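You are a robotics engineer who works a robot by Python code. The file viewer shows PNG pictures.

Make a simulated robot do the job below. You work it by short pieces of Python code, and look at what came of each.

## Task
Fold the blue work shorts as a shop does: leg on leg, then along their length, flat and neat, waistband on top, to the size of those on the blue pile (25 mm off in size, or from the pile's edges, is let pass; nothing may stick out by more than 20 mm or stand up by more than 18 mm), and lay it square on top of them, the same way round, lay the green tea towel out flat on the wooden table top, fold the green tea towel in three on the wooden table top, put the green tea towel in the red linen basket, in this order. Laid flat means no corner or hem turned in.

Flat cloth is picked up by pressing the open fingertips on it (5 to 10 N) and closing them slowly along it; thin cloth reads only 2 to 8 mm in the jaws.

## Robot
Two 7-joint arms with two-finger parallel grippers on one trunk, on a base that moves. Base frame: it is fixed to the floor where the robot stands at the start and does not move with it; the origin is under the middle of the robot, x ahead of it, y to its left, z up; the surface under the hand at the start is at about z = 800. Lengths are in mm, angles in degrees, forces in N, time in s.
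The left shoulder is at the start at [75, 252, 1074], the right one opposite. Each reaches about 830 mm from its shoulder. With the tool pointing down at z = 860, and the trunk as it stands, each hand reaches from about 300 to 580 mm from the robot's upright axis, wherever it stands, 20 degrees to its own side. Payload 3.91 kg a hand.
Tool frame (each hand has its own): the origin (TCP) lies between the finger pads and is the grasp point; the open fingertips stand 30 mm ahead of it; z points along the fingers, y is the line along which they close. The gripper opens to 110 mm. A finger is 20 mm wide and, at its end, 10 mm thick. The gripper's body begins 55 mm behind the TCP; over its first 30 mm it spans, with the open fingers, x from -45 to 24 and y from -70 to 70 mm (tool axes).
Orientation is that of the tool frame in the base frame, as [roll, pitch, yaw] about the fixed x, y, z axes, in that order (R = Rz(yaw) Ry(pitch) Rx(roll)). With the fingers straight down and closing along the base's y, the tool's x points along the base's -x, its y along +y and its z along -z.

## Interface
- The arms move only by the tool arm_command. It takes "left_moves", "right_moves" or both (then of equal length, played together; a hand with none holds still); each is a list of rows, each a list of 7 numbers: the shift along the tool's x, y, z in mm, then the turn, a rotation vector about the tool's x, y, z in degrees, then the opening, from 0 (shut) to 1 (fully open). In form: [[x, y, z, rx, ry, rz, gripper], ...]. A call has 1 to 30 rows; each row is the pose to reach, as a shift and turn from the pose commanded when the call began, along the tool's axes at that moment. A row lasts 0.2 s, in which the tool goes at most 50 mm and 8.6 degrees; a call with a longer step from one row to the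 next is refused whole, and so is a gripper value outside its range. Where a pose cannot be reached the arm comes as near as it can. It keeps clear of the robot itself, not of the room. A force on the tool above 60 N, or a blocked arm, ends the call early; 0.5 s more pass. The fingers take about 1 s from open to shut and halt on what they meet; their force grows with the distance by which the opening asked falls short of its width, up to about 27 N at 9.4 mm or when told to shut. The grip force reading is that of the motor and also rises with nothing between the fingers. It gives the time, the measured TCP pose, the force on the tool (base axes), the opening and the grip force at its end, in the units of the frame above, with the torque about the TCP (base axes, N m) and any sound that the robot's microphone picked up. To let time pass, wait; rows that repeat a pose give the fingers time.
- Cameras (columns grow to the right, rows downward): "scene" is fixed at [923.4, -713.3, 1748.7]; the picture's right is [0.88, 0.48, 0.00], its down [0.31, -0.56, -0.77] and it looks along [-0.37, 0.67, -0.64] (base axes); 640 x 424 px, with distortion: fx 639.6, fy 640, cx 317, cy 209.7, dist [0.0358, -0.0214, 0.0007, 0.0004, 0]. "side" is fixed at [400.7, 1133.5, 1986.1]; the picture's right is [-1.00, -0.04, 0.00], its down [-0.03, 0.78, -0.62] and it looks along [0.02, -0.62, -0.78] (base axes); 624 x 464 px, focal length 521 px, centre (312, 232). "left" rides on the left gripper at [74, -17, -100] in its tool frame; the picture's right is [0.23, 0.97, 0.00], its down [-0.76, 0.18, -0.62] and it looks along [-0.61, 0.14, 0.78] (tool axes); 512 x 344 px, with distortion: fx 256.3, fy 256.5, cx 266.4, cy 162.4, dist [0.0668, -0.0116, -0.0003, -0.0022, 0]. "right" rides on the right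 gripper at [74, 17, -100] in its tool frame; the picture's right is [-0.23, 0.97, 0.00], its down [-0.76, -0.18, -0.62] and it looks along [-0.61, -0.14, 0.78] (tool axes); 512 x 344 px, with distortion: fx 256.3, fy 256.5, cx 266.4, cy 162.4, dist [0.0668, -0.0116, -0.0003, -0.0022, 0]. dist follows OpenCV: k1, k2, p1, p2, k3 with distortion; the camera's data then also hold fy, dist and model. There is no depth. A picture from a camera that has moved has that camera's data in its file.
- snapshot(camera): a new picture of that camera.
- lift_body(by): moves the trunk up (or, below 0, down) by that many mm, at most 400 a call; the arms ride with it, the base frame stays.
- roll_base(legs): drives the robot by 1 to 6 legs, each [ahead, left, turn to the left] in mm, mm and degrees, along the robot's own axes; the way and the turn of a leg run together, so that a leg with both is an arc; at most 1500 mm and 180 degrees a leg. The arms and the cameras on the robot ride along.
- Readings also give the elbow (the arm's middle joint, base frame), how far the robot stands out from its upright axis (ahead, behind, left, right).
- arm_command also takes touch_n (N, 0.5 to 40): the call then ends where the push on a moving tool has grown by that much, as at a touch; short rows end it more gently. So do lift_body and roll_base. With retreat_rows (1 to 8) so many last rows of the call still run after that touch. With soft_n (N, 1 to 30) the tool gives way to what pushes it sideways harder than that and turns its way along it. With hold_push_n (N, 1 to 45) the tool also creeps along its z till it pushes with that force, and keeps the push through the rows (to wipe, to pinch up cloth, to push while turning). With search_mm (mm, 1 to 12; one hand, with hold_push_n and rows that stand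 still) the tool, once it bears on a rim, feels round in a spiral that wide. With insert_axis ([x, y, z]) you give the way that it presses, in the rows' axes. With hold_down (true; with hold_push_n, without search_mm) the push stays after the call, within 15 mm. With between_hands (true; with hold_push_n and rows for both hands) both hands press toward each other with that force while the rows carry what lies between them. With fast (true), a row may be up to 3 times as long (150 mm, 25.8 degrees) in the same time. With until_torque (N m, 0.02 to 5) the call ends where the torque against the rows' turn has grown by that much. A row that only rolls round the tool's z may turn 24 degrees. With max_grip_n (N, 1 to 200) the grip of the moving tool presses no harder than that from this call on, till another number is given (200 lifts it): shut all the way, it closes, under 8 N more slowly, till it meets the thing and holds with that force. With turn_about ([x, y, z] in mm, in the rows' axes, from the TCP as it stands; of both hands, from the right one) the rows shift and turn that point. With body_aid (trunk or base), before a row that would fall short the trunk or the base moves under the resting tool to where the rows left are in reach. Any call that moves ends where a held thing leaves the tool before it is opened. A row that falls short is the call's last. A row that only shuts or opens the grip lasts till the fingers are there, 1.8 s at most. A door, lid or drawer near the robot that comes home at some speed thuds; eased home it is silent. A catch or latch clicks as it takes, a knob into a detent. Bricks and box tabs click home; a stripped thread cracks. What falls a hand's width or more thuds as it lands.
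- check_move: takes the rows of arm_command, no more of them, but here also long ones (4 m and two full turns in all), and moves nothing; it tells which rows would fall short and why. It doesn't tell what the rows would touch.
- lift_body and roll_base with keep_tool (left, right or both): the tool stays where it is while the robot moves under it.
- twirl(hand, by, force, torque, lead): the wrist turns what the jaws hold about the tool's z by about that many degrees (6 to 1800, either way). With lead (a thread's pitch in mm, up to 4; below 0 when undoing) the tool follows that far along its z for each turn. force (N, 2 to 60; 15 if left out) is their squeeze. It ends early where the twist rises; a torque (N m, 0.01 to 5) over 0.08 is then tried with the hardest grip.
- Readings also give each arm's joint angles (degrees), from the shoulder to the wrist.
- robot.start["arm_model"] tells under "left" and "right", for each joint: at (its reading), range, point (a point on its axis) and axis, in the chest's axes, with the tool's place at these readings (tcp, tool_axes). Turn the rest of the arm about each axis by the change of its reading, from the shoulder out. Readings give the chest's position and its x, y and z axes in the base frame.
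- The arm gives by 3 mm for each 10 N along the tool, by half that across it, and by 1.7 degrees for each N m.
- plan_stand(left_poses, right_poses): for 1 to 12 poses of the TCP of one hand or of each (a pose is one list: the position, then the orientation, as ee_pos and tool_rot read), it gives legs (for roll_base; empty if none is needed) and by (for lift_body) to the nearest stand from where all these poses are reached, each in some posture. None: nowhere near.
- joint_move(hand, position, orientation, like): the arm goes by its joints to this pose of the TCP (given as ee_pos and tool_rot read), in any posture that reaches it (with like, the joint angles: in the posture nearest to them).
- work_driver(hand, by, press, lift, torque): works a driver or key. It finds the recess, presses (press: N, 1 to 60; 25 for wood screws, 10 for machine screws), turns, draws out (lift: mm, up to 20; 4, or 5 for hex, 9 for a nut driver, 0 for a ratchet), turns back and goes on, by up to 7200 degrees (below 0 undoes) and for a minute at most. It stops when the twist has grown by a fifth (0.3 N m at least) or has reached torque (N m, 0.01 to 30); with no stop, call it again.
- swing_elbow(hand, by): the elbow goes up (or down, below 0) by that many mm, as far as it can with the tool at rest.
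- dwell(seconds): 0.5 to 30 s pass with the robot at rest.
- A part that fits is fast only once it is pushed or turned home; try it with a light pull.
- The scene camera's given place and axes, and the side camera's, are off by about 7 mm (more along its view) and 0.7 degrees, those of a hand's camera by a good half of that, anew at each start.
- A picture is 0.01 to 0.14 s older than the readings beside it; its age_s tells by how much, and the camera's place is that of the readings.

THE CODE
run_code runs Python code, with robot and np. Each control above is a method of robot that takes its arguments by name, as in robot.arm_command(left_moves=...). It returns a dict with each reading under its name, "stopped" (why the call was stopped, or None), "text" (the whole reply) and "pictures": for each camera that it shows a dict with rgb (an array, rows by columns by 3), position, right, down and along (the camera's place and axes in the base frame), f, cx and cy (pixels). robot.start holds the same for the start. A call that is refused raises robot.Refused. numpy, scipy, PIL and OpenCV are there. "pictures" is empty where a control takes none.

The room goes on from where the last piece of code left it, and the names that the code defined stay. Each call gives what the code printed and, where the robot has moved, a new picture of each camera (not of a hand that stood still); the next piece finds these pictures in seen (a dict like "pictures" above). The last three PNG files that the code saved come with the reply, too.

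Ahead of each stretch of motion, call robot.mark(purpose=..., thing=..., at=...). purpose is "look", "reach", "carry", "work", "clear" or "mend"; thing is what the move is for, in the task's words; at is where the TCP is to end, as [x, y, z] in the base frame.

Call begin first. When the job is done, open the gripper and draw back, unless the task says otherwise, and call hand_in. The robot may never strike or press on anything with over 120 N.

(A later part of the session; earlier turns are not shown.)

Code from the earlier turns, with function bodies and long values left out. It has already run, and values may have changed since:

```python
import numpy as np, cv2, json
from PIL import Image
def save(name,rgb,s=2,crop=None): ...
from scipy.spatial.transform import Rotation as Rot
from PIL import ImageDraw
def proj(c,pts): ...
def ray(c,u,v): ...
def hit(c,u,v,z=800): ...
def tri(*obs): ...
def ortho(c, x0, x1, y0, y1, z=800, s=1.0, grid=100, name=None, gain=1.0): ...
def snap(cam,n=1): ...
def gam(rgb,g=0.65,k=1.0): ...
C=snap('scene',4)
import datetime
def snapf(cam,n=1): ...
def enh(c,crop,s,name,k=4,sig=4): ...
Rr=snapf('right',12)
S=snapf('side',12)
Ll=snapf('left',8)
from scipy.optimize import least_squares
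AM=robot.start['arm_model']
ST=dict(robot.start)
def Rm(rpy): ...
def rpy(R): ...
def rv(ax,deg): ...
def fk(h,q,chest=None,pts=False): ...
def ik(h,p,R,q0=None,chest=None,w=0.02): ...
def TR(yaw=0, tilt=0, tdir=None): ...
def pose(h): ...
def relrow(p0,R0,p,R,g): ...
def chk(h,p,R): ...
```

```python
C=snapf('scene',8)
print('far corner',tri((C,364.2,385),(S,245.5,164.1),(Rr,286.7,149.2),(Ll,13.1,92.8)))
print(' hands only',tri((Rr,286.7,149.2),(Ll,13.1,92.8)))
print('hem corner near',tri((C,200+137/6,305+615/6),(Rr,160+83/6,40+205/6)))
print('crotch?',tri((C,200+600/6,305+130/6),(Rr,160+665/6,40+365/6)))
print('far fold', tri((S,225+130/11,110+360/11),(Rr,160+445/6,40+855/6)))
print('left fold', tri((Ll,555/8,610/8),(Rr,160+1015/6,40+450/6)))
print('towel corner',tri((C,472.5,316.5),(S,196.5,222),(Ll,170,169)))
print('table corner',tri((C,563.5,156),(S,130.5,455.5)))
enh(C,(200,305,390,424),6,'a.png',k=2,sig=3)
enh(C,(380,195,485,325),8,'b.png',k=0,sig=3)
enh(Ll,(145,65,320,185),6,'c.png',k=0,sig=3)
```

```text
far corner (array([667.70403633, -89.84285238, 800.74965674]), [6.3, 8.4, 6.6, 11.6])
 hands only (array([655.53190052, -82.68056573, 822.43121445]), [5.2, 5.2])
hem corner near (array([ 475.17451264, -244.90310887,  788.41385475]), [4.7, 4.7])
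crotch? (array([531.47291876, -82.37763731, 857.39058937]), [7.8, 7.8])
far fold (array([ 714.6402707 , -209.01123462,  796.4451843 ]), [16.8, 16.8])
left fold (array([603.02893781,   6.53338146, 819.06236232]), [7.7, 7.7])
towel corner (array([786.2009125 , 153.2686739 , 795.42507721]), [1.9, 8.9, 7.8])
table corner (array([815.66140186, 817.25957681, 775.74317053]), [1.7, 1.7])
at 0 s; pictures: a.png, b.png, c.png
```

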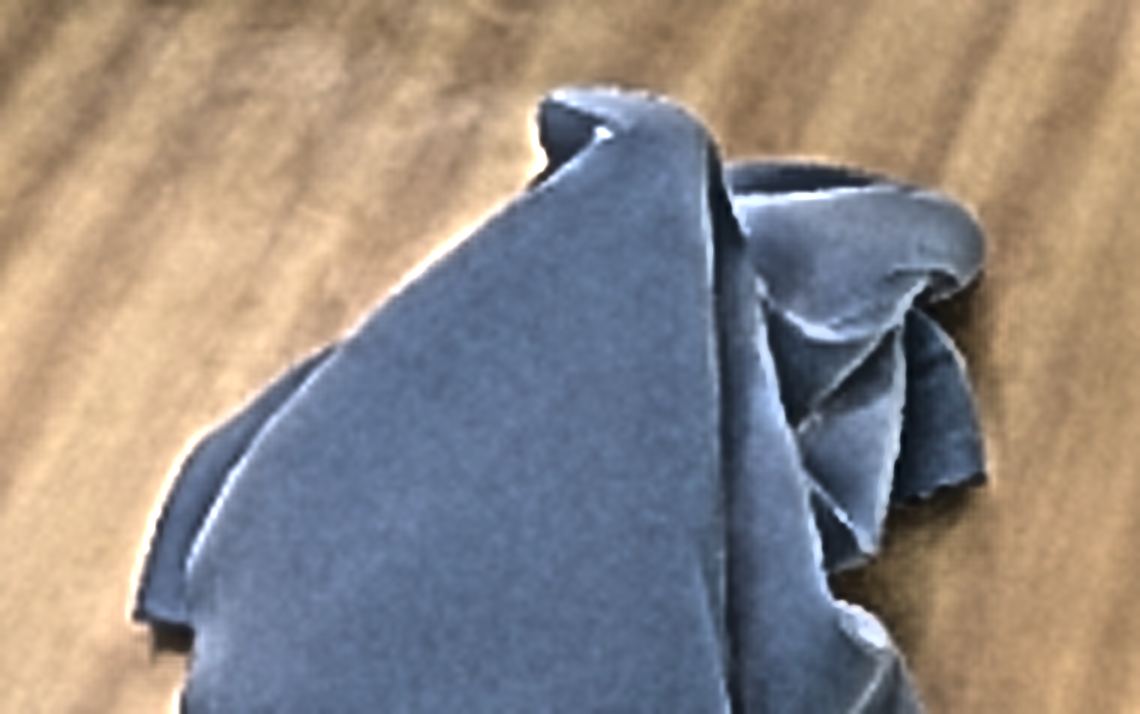

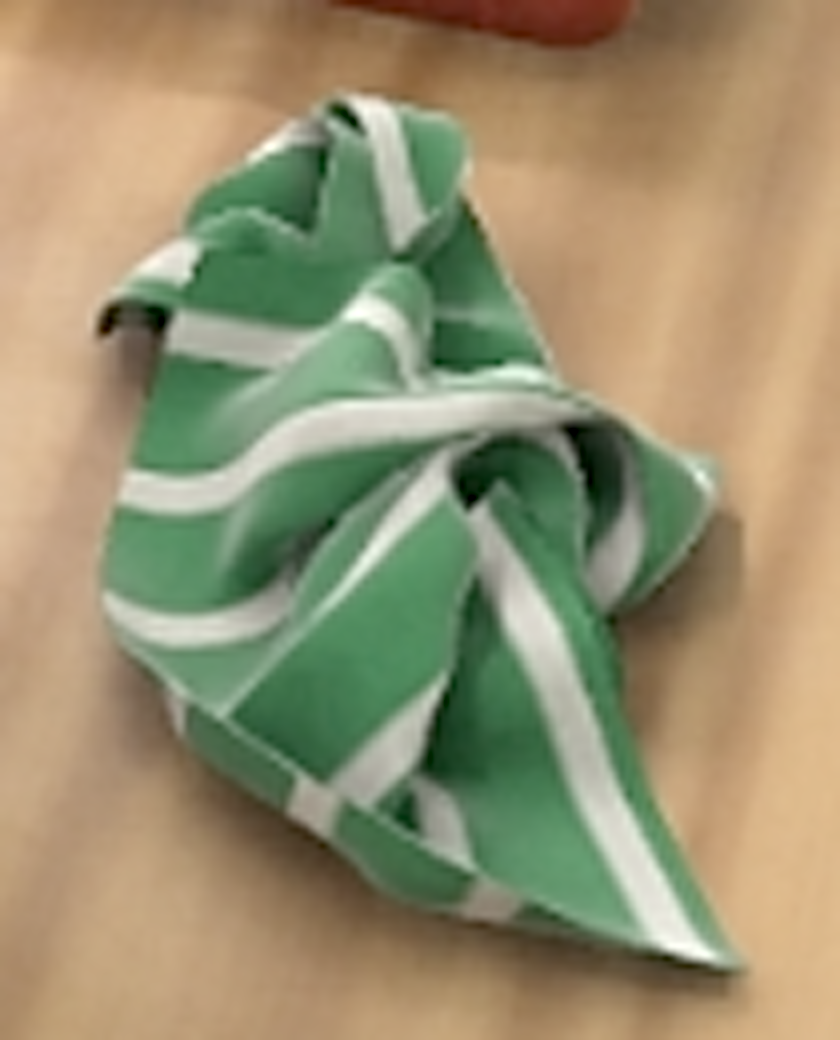

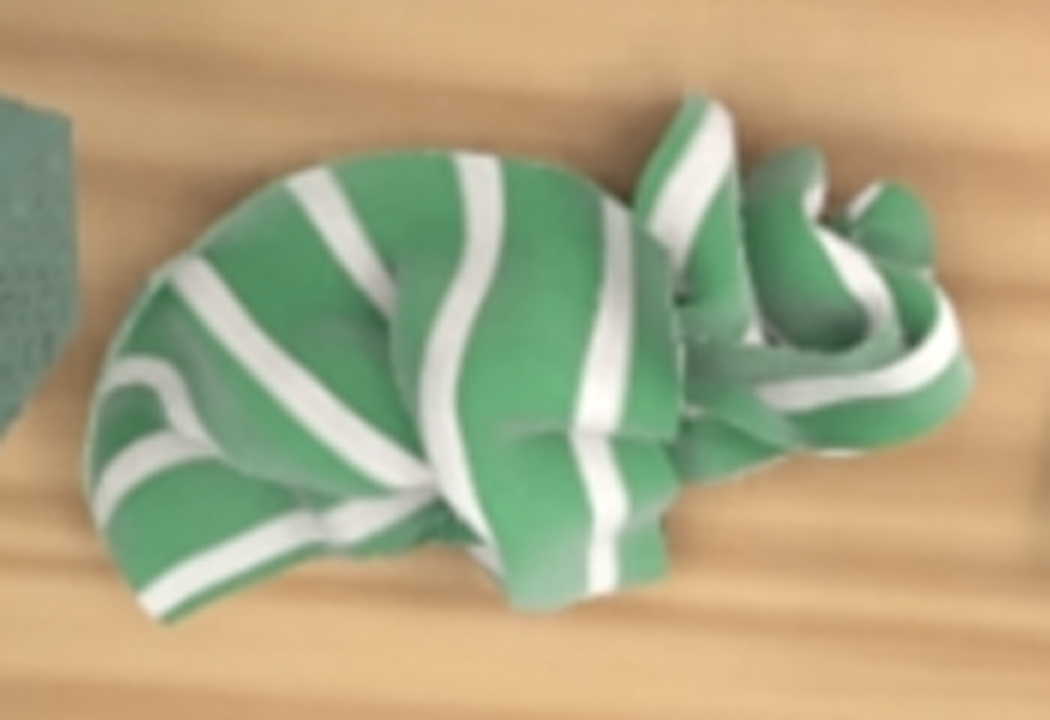

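```python
from scipy.interpolate import PchipInterpolator, CubicSpline
TH=9.7
RT=rv([0,0,1],TH)
def B(u,v,z): return RT@np.array([u,v,z],float)      # table frame -> base
def T(p): return RT.T@np.asarray(p,float)
GR={'left':1.0,'right':1.0}
LOG=[]
def upd(r,show=True):
    global LAST
    LAST=r
    for k,v in r.items():
        if k not in('pictures','text'): ST[k]=v
    LOG.append({k:v for k,v in r.items() if k!='pictures'})
    if show:
        s='t=%.1f stop=%s'%(ST['time_s'],r.get('stopped'))
        for h in('left','right'):
            s+='\n  %s uvz=%s rot=%s F=%s gap=%.1f gf=%.1f q=%s'%(h[0],T(ST[h+'_ee_pos']).round(1),ST[h+'_tool_rot'],ST[h+'_ft_force'],ST[h+'_finger_gap'],ST[h+'_finger_force'],np.round(ST[h+'_joint angles']).astype(int).tolist())
        print(s)
        ex=[l for l in r['text'].split('\n') if not any(l.startswith(k) for k in('left_','right_','time_s','trunk travel','robot x','stands out','chest '))]
        if ex: print('  ',' | '.join(ex))
    return r
def plan(wp,v=40,w=7.5,ease=True,n=None):
    # wp: {hand:[(p,R,g),...]} all of equal length; gives poses per row along a smooth path
    hs=list(wp);K=len(wp[hs[0]]);full={}
    for h in hs:
        p0,R0=pose(h);L=[(p0,R0,GR[h])]
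        for (p,R,g) in wp[h]:
            L.append((L[-1][0] if p is None else np.asarray(p,float),L[-1][1] if R is None else R,L[-1][2] if g is None else g))
        full[h]=L
    dur=[max(max(np.linalg.norm(full[h][i+1][0]-full[h][i][0])/v,np.degrees(Rot.from_matrix(full[h][i][1].T@full[h][i+1][1]).magnitude())/w,.3) for h in hs) for i in range(K)]
    t=np.r_[0,np.cumsum(dur)]
    tt=np.linspace(0,t[-1],400);dense={}
    for h in hs:
        L=full[h];ps=np.array([a[0] for a in L]);pp=PchipInterpolator(t,ps)(tt) if K>1 else ps[0]+np.outer(tt/t[-1],ps[1]-ps[0])
        from scipy.spatial.transform import Slerp
        RR=Slerp(t,Rot.from_matrix([a[1] for a in L]))(tt);gg=np.interp(tt,t,[a[2] for a in L])
        dense[h]=(pp,RR,gg)
    ds=np.max([np.maximum(np.linalg.norm(np.diff(d[0],axis=0),axis=1)/v,np.degrees((d[1][:-1].inv()*d[1][1:]).magnitude())/w) for d in dense.values()],0)+1e-6
    s=np.r_[0,np.cumsum(ds)];Ltot=s[-1]
    if ease:
        N=n or int(np.ceil(Ltot+1.4)); k=np.arange(N); wt=np.minimum(1,np.minimum((k+.7)/2.2,(N-k-.3)/2.2)); fr=np.cumsum(wt)/wt.sum()
    else:
        N=n or int(np.ceil(Ltot)); fr=np.arange(1,N+1)/N
    out={}
    for h in hs:
        ti=np.clip(np.interp(fr*Ltot,s,tt),0,t[-1]);L=full[h];ps=np.array([a[0] for a in L])
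        pp=np.stack([np.interp(ti,tt,dense[h][0][:,j]) for j in range(3)],1)
        RR=Slerp(t,Rot.from_matrix([a[1] for a in L]))(ti).as_matrix();gg=np.interp(ti,t,[a[2] for a in L])
        out[h]=list(zip(pp,RR,gg))
    return out
def torows(pl,a=0,b=30):
    kw={}
    for h,L in pl.items():
        p0,R0=pose(h);kw[h+'_moves']=[relrow(p0,R0,p,R,float(np.clip(g,0,1))) for p,R,g in L[a:b]]
    return kw
def check(pl):
    N=len(next(iter(pl.values())));st=int(np.ceil(N/30))
    p2={h:L[::-1][::st][::-1] for h,L in pl.items()}
    return robot.check_move(**torows(p2))['text']
def run(pl,show=True,**kw):
    N=len(next(iter(pl.values())));nc=int(np.ceil(N/30));sz=int(np.ceil(N/nc))
    for a in range(0,N,sz):
        rows=torows(pl,a,a+sz); r=robot.arm_command(**rows,**kw)
        for h in pl: GR[h]=rows[h+'_moves'][-1][6]
        upd(r,show and (a+sz>=N or bool(r['stopped'])))
        if r['stopped']: break
    return r
def go(left=None,right=None,v=40,w=7.5,dry=False,force=False,ease=True,n=None,**kw):
    wp={h:x for h,x in(('left',left),('right',right)) if x}
    pl=plan(wp,v,w,ease,n); t=check(pl)
    if dry or ('short' in t and not force):
        print('rows',len(next(iter(pl.values()))),'CHECK:',t)
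        if not dry: raise RuntimeError('not run')
        return pl
    return run(pl,**kw)
def base_leg(u,v,hd):
    x,y,h=ST['robot x, y, heading'];d=rv([0,0,1],-h)@(B(u,v,0)-np.array([x,y,0]))
    return [float(d[0]),float(d[1]),float(TH+hd-h)]
def orthoT(c,u0,u1,v0,v1,z=800,s=1.0,grid=50,name=None,g=0.7,k=0,sig=6):
    W=int((v1-v0)*s);H=int((u1-u0)*s)
    VV,UU=np.meshgrid(v1-(np.arange(W)+.5)/s,u1-(np.arange(H)+.5)/s)
    pts=np.stack([UU.ravel(),VV.ravel(),np.full(UU.size,z)],1)@RT.T
    uv=proj(c,pts).astype(np.float32)
    im=cv2.remap(np.asarray(c.get('rgbf',c['rgb'])).astype(np.float32),uv[:,0].reshape(H,W),uv[:,1].reshape(H,W),cv2.INTER_CUBIC)
    im=np.clip(im,0,255);out=255*(im/255*1.2)**g
    if k:
        gg=np.log(np.clip(im.mean(2),1,None));out=out*np.exp(np.clip((gg-cv2.GaussianBlur(gg,(0,0),sig*s))*k,-.5,.5))[...,None]
    I=Image.fromarray(np.clip(out,0,255).astype(np.uint8))
    if grid:
        D=ImageDraw.Draw(I,'RGBA')
        for x in range(int(np.ceil(u0/grid))*grid,int(u1)+1,grid):
            r=(u1-x)*s; D.line([(0,r),(W,r)],fill=(255,255,255,45)); D.text((2,r-11),str(x),fill=(255,255,0,255))
        for y in range(int(np.ceil(v0/grid))*grid,int(v1)+1,grid):
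            r=(v1-y)*s; D.line([(r,0),(r,H)],fill=(255,255,255,45)); D.text((r+2,2),str(y),fill=(255,255,0,255))
    if name: I.save(name)
    return I
START={'scene':C,'side':S,'left':Ll,'right':Rr,'ST':dict(ST)}
leg=base_leg(10,-235,0);print(leg)
pl_,_=pose('left')
robot.mark(purpose='reach',thing='blue work shorts',at=[667,-88,815])
upd(robot.roll_base(legs=[leg]));print(ST['robot x, y, heading'],ST['chest position'],ST['stands out'])
```

```text
[47.14555729059272, -232.93806070356098, 9.6]
t=3.0 stop=None
  l uvz=[ 485.8   58.  1132.7] rot=[-179.5, 0.1, -170.4] F=[0.0, -0.1, -0.1] gap=110.0 gf=0.0 q=[-2, 132, 57, 100, 126, -97, 43]
  r uvz=[ 450.3 -305.9 1138.4] rot=[179.9, -0.3, -170.3] F=[0.2, -0.1, 0.6] gap=110.0 gf=0.0 q=[155, 24, -87, 97, -56, 101, -102]
[64.1, -227.2, 9.6] [122.6, -216.8, 1084.8] [510.0, 310.0, 560.0, 420.0]
at 3 s; pictures: scene, right, left, side
```

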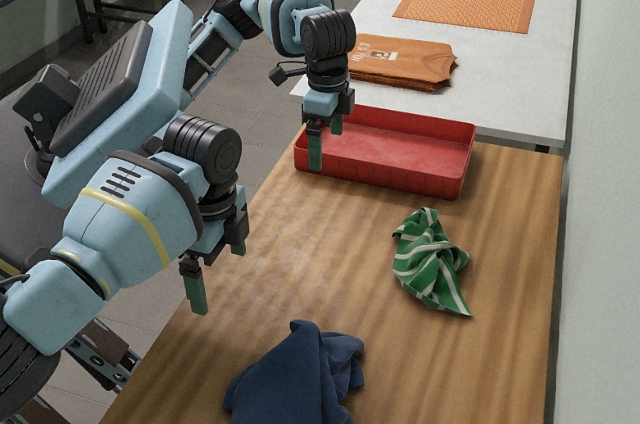

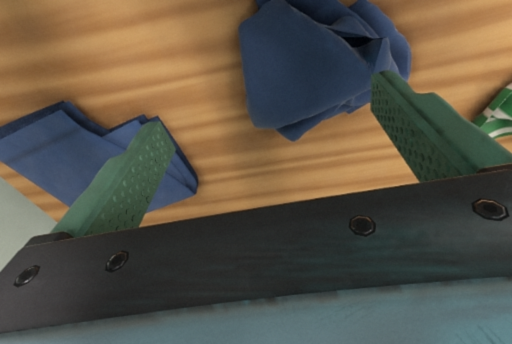

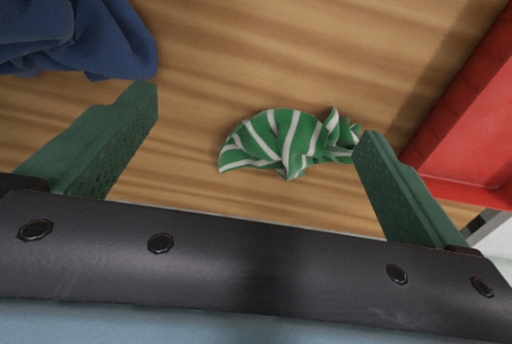

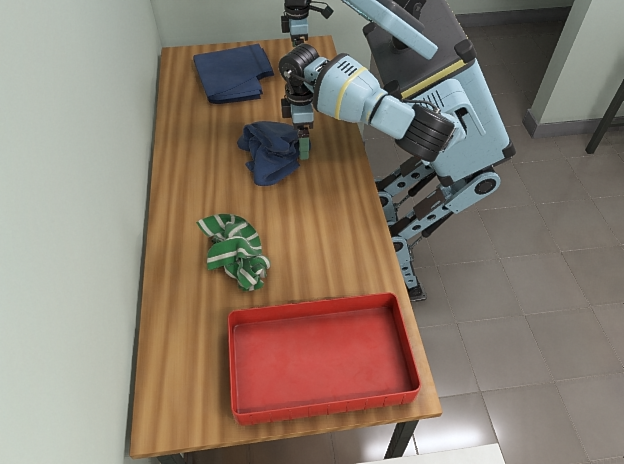

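```python
def TT(yaw=0,tilt=0,tdir=None): return TR(yaw+TH,tilt,None if tdir is None else tdir+TH)
POS2={'scene':snapf('scene',4),'side':snapf('side',4),'left':snapf('left',4),'right':snapf('right',4),'ST':dict(ST)}
for yw in(-70,-90,-110):
    go(left=[(B(650,-150,975),TT(yw,10,0),0.7)],dry=True)
robot.mark(purpose='reach',thing='blue work shorts',at=B(650,-150,975).tolist())
go(left=[(B(650,-150,975),TT(-90,10,0),0.7)])
Ll=snapf('left',8)
enh(Ll,(60,0,460,230),3,'a.png',k=1.5,sig=4)
```

```text
rows 11 CHECK: left hand would fall short: row 7, 8, 9, 10, 11 (row 7: joint 2 at its end (1 is at the shoulder); short by 26.0 mm and 6.0 degrees; another posture of the arm reaches the last pose; with body_aid the robot looks for a place from which the rows are in reach)
rows 14 CHECK: left hand would fall short: row 9, 10, 11, 12, 13, 14 (row 9: joint 2 at its end (1 is at the shoulder); short by 27.0 mm and 8.0 degrees; another posture of the arm reaches the last pose; with body_aid the robot looks for a place from which the rows are in reach)
rows 17 CHECK: left hand would fall short: row 10, 11, 12, 13, 14, 15, 16, 17 (row 10: joint 2 at its end (1 is at the shoulder); short by 9.0 mm and 3.0 degrees; another posture of the arm reaches the last pose; with body_aid the robot looks for a place from which the rows are in reach)
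rows 14 CHECK: left hand would fall short: row 9, 10, 11, 12, 13, 14 (row 9: joint 2 at its end (1 is at the shoulder); short by 27.0 mm and 8.0 degrees; another posture of the arm reaches the last pose; with body_aid the robot looks for a place from which the rows are in reach)
Traceback (most recent call last):
  File "code8", line 7, in <module>
    go(left=[(B(650,-150,975),TT(-90,10,0),0.7)])
    ~~^^^^^^^^^^^^^^^^^^^^^^^^^^^^^^^^^^^^^^^^^^^
  File "code7", line 74, in go
    if not dry: raise RuntimeError('not run')
                ^^^^^^^^^^^^^^^^^^^^^^^^^^^^^
RuntimeError: not run
at 3 s; pictures: scene, side
```

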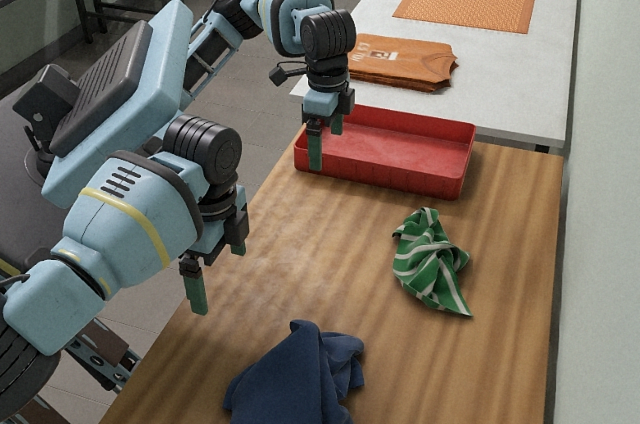

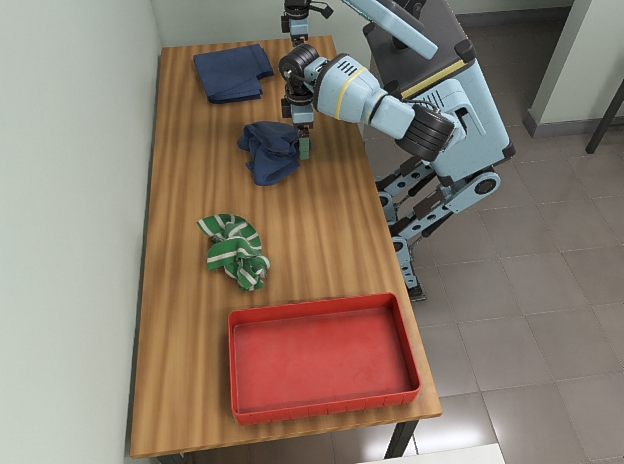

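```python
rng=np.random.default_rng(0)
def allik(h,p,R,n=40,chest=None):
    m=AM[h];rg=np.array(m['range']);out=[]
    for i in range(n):
        q0=rng.uniform(rg[:,0]+10,rg[:,1]-10);q,e,a=ik(h,p,R,q0,chest,w=0.001)
        if e<1 and a<.5:
            el=fk(h,q,chest,True)[2][3]; out.append((q,np.min(np.minimum(q-rg[:,0],rg[:,1]-q)),el))
    return sorted(out,key=lambda a:-a[1])
for nm,p,R in [('look',B(650,-150,975),TT(-90,10,0)),('down',B(600,-30,830),TT(0))]:
    print(nm)
    for q,m,el in allik('left',p,R)[:14]: print('  ',q.round(0),round(m),T(el).round(0))
print('right down')
for q,m,el in allik('right',B(600,-440,830),TT(0))[:14]: print('  ',q.round(0),round(m),T(el).round(0))
```

```text
look
   [129.  17. -86.  73. -93.  92. 146.] 23 [ 425.   88. 1119.]
   [127.  17. -83.  73.  84. -94. -34.] 21 [ 427.   87. 1108.]
   [ 150.   12. -122.   73.  -64.   70.  141.] 20 [ 400.   63. 1217.]
   [125.  17. -79.  73.  81. -97. -34.] 18 [ 428.   85. 1097.]
   [ 157.    7. -135.   73.  -49.   62.  136.] 12 [ 386.   36. 1248.]
   [ 115.   14.  -63.   73.   67. -106.  -37.] 9 [ 431.   70. 1052.]
   [ 114.   13.  -61.   73.   66. -107.  -38.] 8 [ 431.   68. 1048.]
   [ 110.   11.  -54.   73. -121.  112.  140.] 3 [ 430.   55. 1027.]
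   [ 110.   11.  -54.   73. -121.  112.  140.] 3 [ 430.   55. 1027.]
   [ 110.   11.  -54.   73.   59. -112.  -40.] 3 [ 430.   55. 1027.]
   [ 110.   11.  -54.   73. -121.  112.  140.] 3 [ 430.   55. 1027.]
   [ 110.   11.  -54.   73.   59. -112.  -40.] 3 [ 430.   55. 1027.]
down
   [ 126.   35. -106.   88.  -86.   77. -129.] 38 [ 390.  186. 1087.]
   [ 129.   34. -111.   88.   98.  -73.   51.] 36 [ 391.  181. 1104.]
   [ 120.   36.  -97.   88.  -91.   82. -128.] 33 [ 388.  190. 1062.]
   [119.  36. -95.  88.  88. -83.  52.] 32 [ 387.  190. 1058.]
   [118.  36. -94.  88.  88. -84.  52.] 31 [ 387.  190. 1056.]
   [ 138.   30. -125.   88.  -73.   65. -131.] 22 [ 394.  164. 1143.]
   [107.  36. -77.  88.  78. -94.  50.] 21 [ 381.  187. 1007.]
   [104.  35. -74.  88.  76. -96.  50.] 19 [380. 185. 998.]
   [ 104.   35.  -73.   88. -104.   96. -130.] 19 [380. 185. 997.]
   [104.  35. -73.  88.  75. -96.  50.] 19 [380. 185. 995.]
   [  99.   33.  -65.   88.   70. -101.   48.] 14 [376. 177. 972.]
   [  97.   32.  -61.   88.   68. -103.   47.] 12 [375. 174. 963.]
   [ 146.   24. -140.   88.  -60.   55. -136.] 7 [ 395.  133. 1183.]
   [ -60.  144.   82.   88.  -91.   82. -128.] 3 [ 388.  189. 1065.]
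right down
   [117.  36. -93.  88.  87. -84.  51.] 31 [ 386. -660. 1052.]
   [ 133.   33. -117.   88.  -79.   70. -130.] 30 [ 392. -646. 1118.]
   [ 117.   36.  -93.   88.  -93.   85. -129.] 30 [ 386. -660. 1050.]
   [117.  36. -92.  88.  86. -85.  51.] 30 [ 386. -660. 1049.]
   [ 113.   36.  -86.   88.  -97.   88. -129.] 27 [ 384. -660. 1033.]
   [112.  36. -85.  88.  83. -89.  51.] 26 [ 384. -660. 1031.]
   [ 100.   34.  -66.   88.   71. -100.   48.] 15 [ 377. -649.  977.]
   [  99.   34.  -66.   88. -109.  100. -132.] 15 [ 376. -648.  976.]
   [ 144.   26. -136.   88.  115.  -58.   46.] 11 [ 395. -614. 1171.]
   [  94.   31.  -57.   88.   65. -106.   46.] 9 [ 373. -637.  950.]
   [  92.   30.  -53.   88.   62. -108.   45.] 7 [ 371. -631.  940.]
   [ -59.  144.   82.   88.  -90.   82. -129.] 3 [ 387. -659. 1065.]
   [-58. 144.  80.  88.  91. -80.  51.] 3 [ 388. -658. 1071.]
   [-58. 144.  80.  88.  91. -80.  51.] 3 [ 388. -658. 1072.]
at 3 s; pictures: none, as the robot has not moved
```

```python
robot.mark(purpose='reach',thing='blue work shorts',at=B(650,-150,975).tolist())
upd(robot.joint_move(hand='left',position=B(650,-150,975).tolist(),orientation=rpy(TT(-90,10,0)).tolist(),like=[129,17,-86,73,87,-92,-34]))
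Ll=snapf('left',8)
enh(Ll,(60,0,460,230),3,'a.png',k=1.5,sig=4)
```

```text
t=8.6 stop=None
  l uvz=[ 650.3 -149.8  975.5] rot=[170.0, 0.1, 99.9] F=[0.0, 0.2, -0.4] gap=110.0 gf=0.1 q=[128, 17, -85, 73, 86, -93, -34]
  r uvz=[ 450.1 -305.7 1138.4] rot=[179.9, -0.3, -170.2] F=[0.1, -0.1, 0.4] gap=110.0 gf=0.1 q=[155, 24, -87, 97, -56, 101, -102]
at 9 s; pictures: scene, left, side, a.png
```

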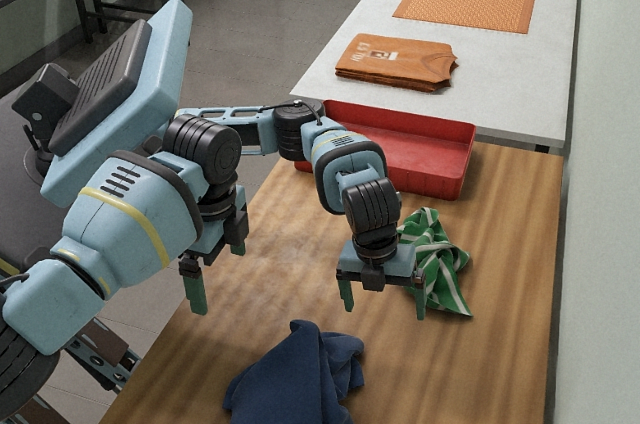

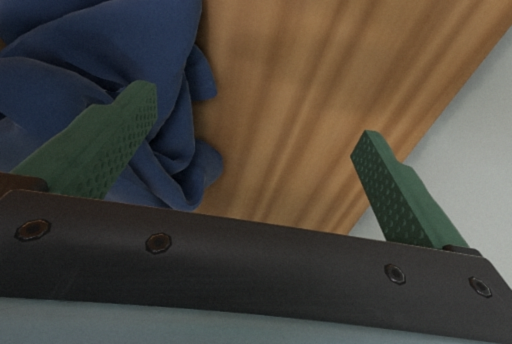

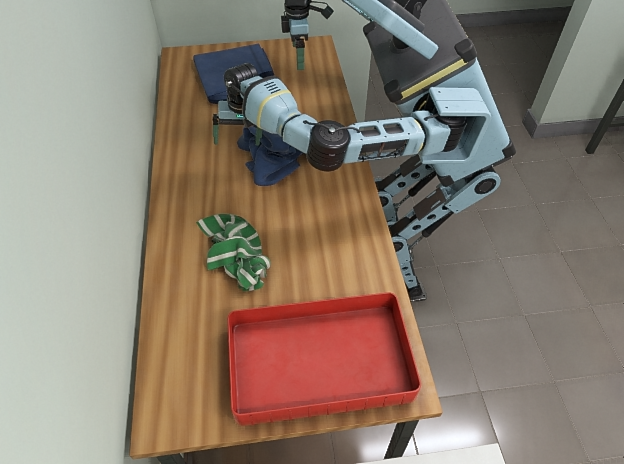

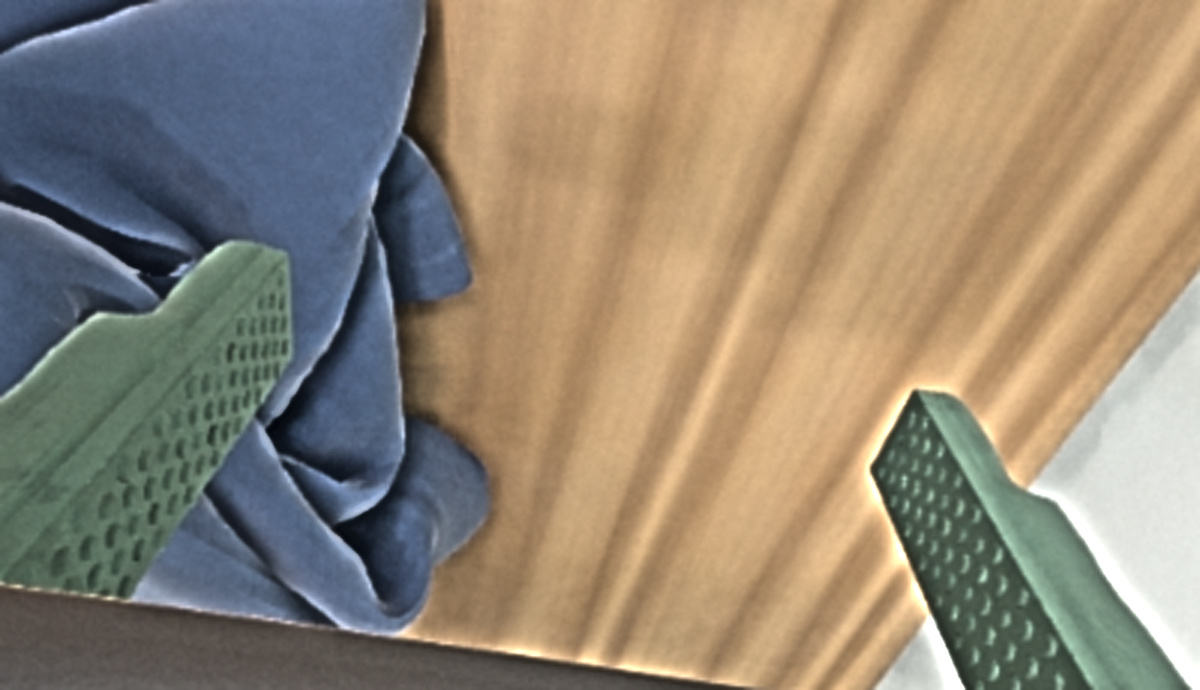

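```python
Ll=snapf('left',20);C=snapf('scene',8);S=snapf('side',8)
POS3={'scene':C,'side':S,'left':Ll,'ST':dict(ST)}
enh(Ll,(160,25,250,125),9,'a.png',k=4,sig=3)
enh(Ll,(130,115,250,220),9,'b.png',k=4,sig=3)
print(tri((Ll,60+470/3,285/3),(C,364.2,385),(START['side'],245.5,164.1),(START['right'],286.7,149.2)))
print(tri((Ll,60+470/3,285/3),(START['right'],286.7,149.2)))
print(T(hit(Ll,60+470/3,285/3,803)))
```

```text
(array([666.38301158, -89.5256671 , 796.38170833]), [7.4, 6.2, 5.3, 5.7])
(array([659.62360155, -86.06587295, 812.53893429]), [4.1, 4.1])
[ 638.22729099 -204.77489765  803.        ]
at 9 s; pictures: a.png, b.png
```

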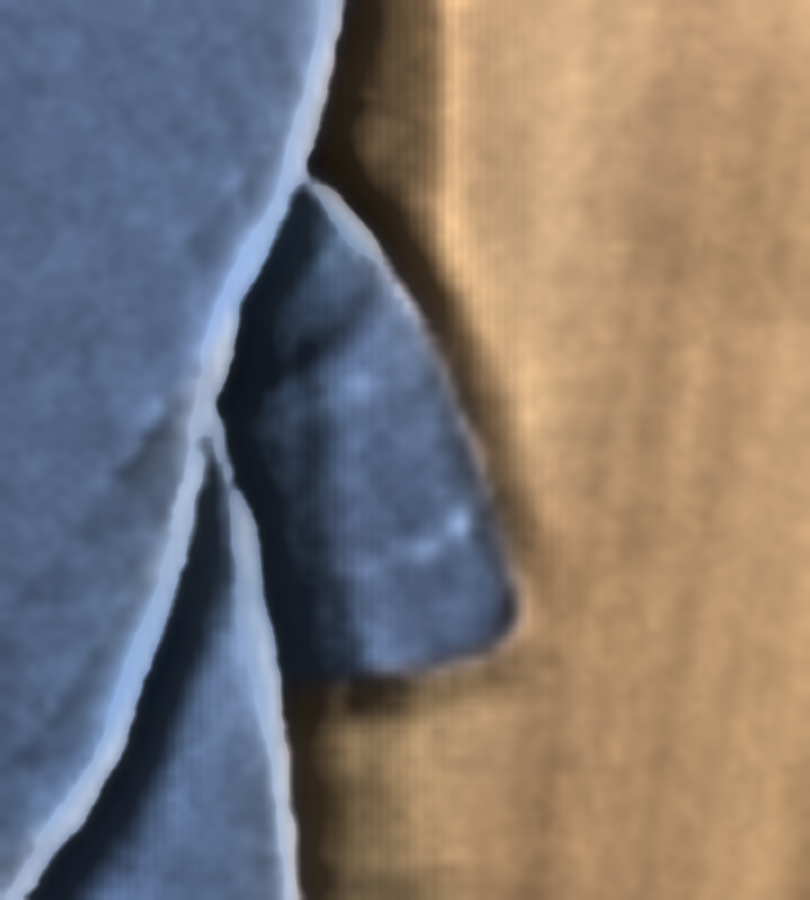

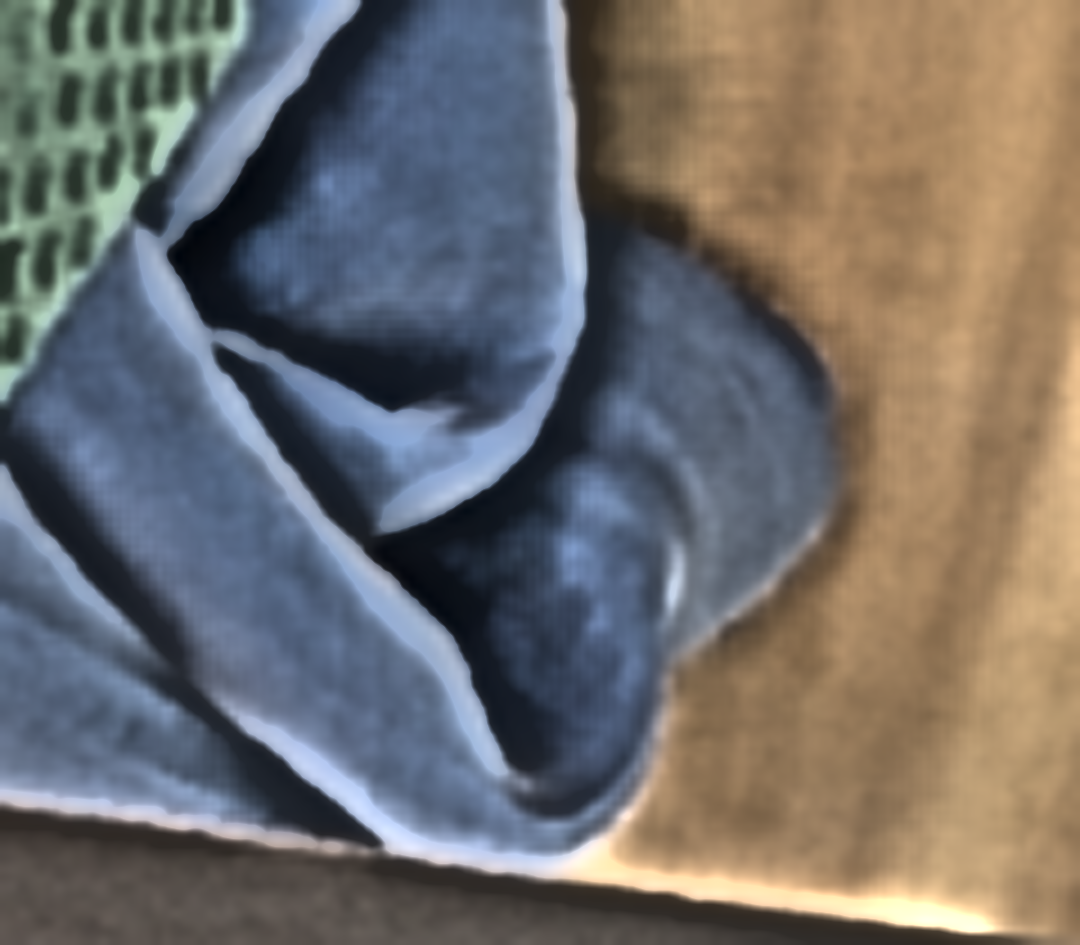

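```python
orthoT(Ll,540,720,-350,-100,z=806,s=4,grid=20,name='a.png',k=1.5)
orthoT(POS2['left'],540,720,-350,-100,z=806,s=4,grid=20,name='b.png',k=1.5)
go(left=[(B(640,-185,900),TT(-180),0.5),(B(628,-185,835),TT(-180),0.5)],dry=True);
```

```text
rows 16 CHECK: every row is in reach
at 9 s; pictures: scene, side, a.png, b.png
```

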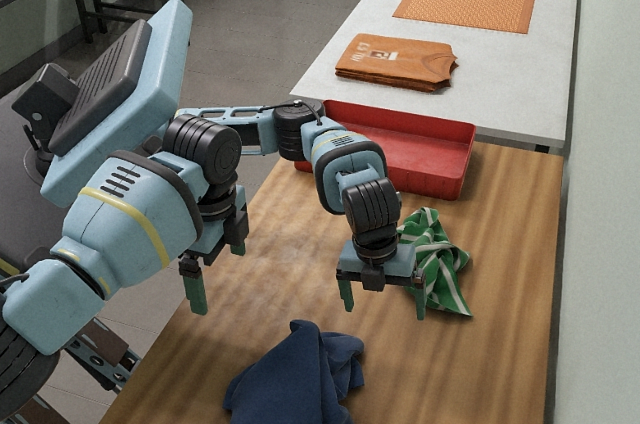

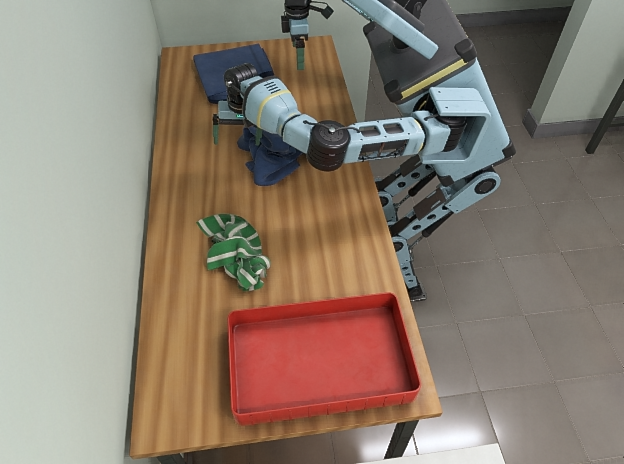

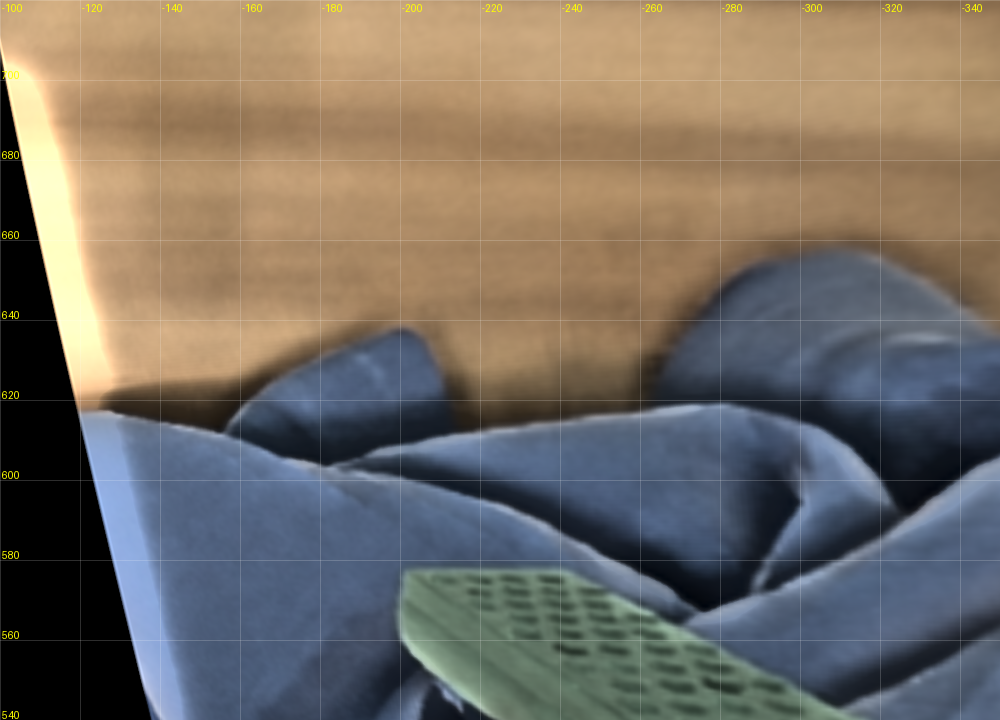

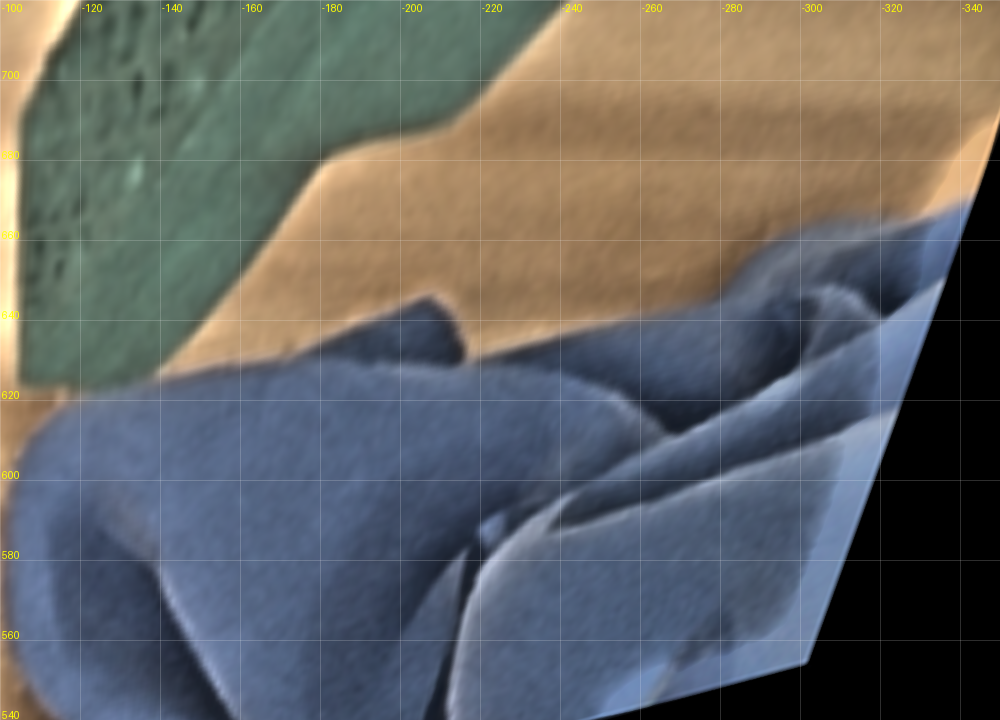

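```python
robot.mark(purpose='reach',thing='blue work shorts',at=B(623,-189,830).tolist())
go(left=[(B(645,-182,925),TT(-140,0,0),0.6),(B(634,-187,872),TT(-165,5,180),0.5)])
Ll=snapf('left',6)
POS4={'scene':snapf('scene',3),'side':snapf('side',3),'left':Ll,'ST':dict(ST)}
enh(Ll,(100,0,420,230),3,'a.png',k=1.5,sig=5)
orthoT(Ll,540,720,-300,-100,z=806,s=4,grid=20,name='b.png',k=1.5)
```

```text
t=11.5 stop=None
  l uvz=[ 634.  -186.5  870.8] rot=[-178.5, 5.0, 24.4] F=[-0.1, -0.6, 0.1] gap=55.2 gf=0.0 q=[119, 8, -89, 59, 92, -93, -114]
  r uvz=[ 450.2 -305.8 1138.1] rot=[179.9, -0.3, -170.3] F=[-0.1, 0.2, 0.3] gap=110.0 gf=0.1 q=[155, 24, -87, 97, -56, 101, -102]
   left joints allow a turn about the tool's z of: [50.0, -280.0]
at 11 s; pictures: scene, left, side, a.png, b.png
```

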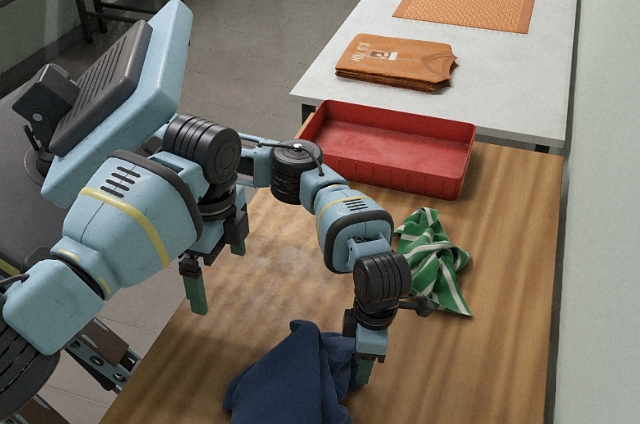

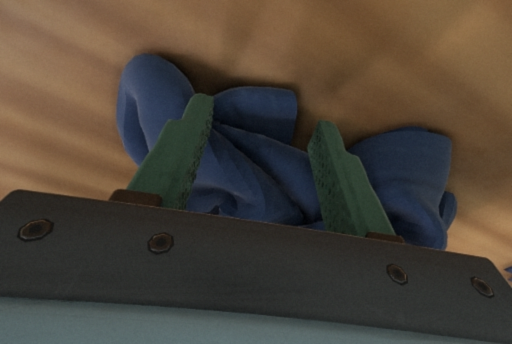

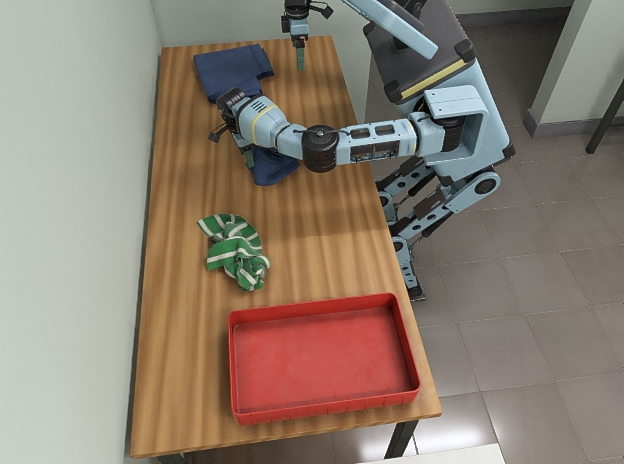

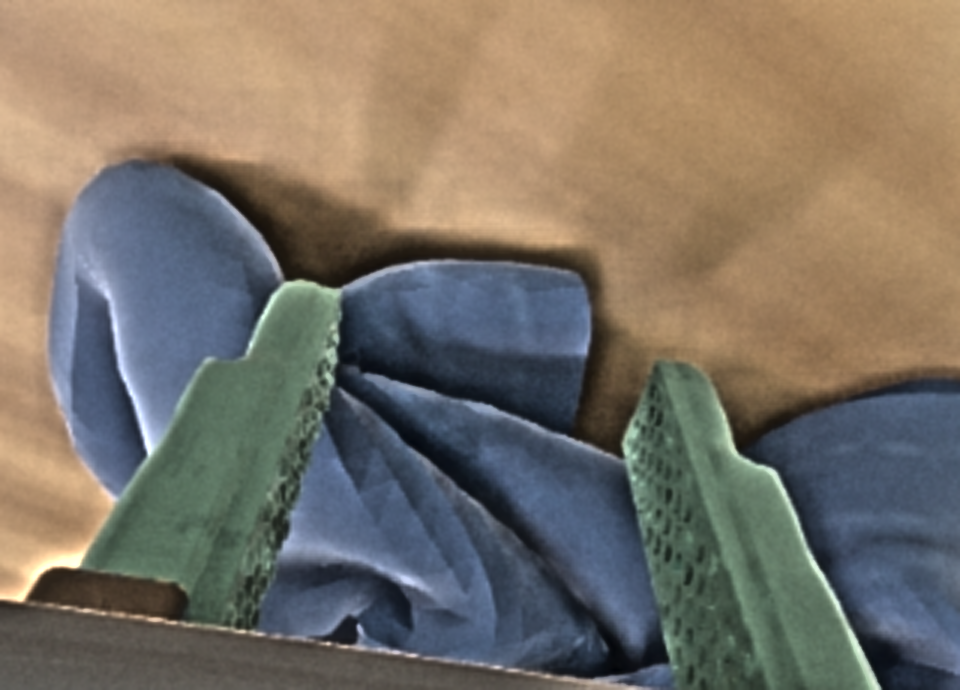

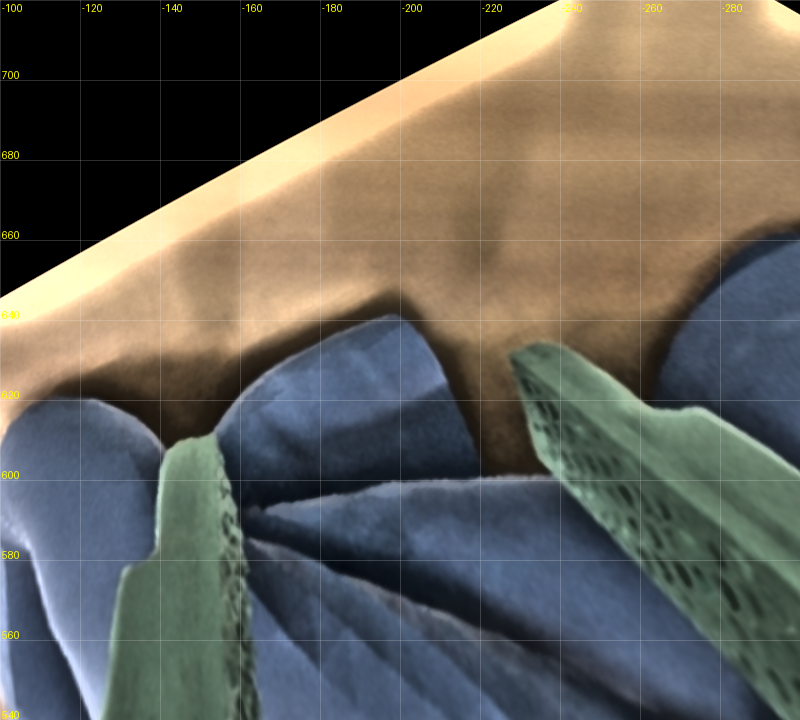

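```python
def down(h,u,v,z,touch=4,R=None,step=5):
    p0,R0=pose(h);p=B(u,v,z);n=max(1,int(np.ceil(np.linalg.norm(p-p0)/step)))
    return go(**{h:[(p,R,None)]},ease=False,n=min(n,30),touch_n=touch)
def pinch(hs,push=7,rows=10,g=0.0,**kw):
    hs=[hs] if isinstance(hs,str) else hs
    a={h+'_moves':[[0,0,0,0,0,0,float(x)] for x in np.r_[GR[h],GR[h],np.linspace(GR[h],g,rows+1)[1:],g,g]] for h in hs}
    r=robot.arm_command(**a,hold_push_n=push,**kw)
    for h in hs: GR[h]=g
    return upd(r)
go(left=[(B(623,-191,845),None,None)],ease=False,n=2)
down('left',623,-191,815,touch=4,step=4);
```

```text
t=12.3 stop=None
  l uvz=[ 622.8 -191.7  845.8] rot=[-178.6, 5.0, 24.6] F=[0.4, -0.5, 0.7] gap=55.2 gf=0.1 q=[117, 9, -89, 62, 90, -91, -112]
  r uvz=[ 450.1 -305.7 1138.6] rot=[179.9, -0.3, -170.2] F=[-0.3, -0.2, 0.5] gap=110.0 gf=0.0 q=[155, 24, -87, 97, -56, 101, -102]
   left joints allow a turn about the tool's z of: [60.0, -280.0]
t=14.0 stop=stopped in row 6 (left hand): the force on the tool changed by as much as was asked; the commanded pose now lies on the row's line, as far along as the tool got
  l uvz=[ 622.9 -191.7  834.4] rot=[-178.5, 5.1, 24.5] F=[0.5, 0.0, 2.4] gap=55.2 gf=0.3 q=[116, 8, -89, 62, 89, -90, -112]
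  r uvz=[ 449.8 -305.8 1138.6] rot=[179.9, -0.3, -170.2] F=[-0.1, 0.1, 0.4] gap=110.0 gf=0.1 q=[155, 24, -87, 97, -56, 101, -102]
   left joints allow a turn about the tool's z of: [60.0, -280.0] | stopped in row 6 (left hand): the force on the tool changed by as much as was asked; the commanded pose now lies on the row's line, as far along as the tool got
at 14 s; pictures: scene, left, side
```

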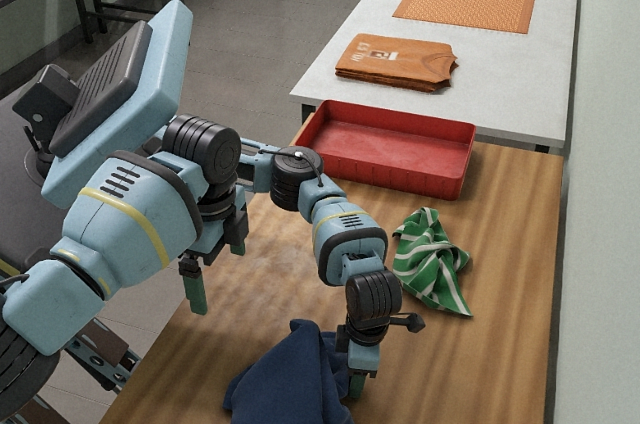

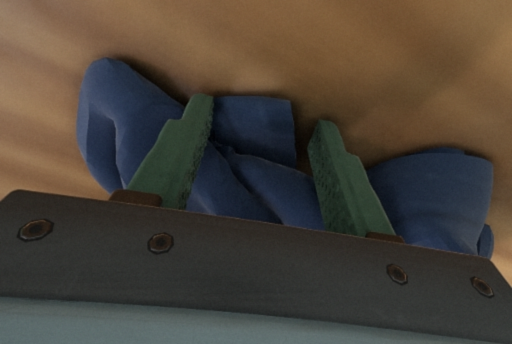

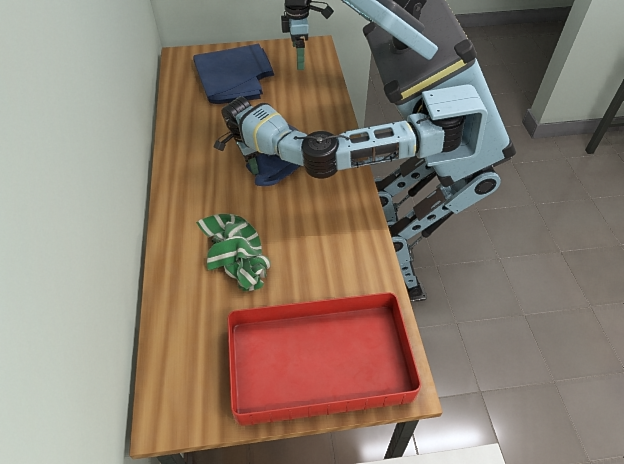

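```python
robot.mark(purpose='work',thing='blue work shorts',at=ST['left_ee_pos'])
pinch('left',7,rows=8);
```

```text
t=17.4 stop=None
  l uvz=[ 622.3 -190.9  834.4] rot=[-178.3, 4.8, 24.6] F=[-0.9, 0.8, 8.5] gap=4.0 gf=26.8 q=[116, 8, -89, 62, 89, -91, -112]
  r uvz=[ 449.1 -305.7 1138.8] rot=[179.9, -0.2, -170.2] F=[-0.2, 0.1, 0.1] gap=110.0 gf=0.1 q=[155, 24, -87, 97, -56, 101, -102]
   left joints allow a turn about the tool's z of: [60.0, -280.0]
at 18 s; pictures: scene, left, side
```

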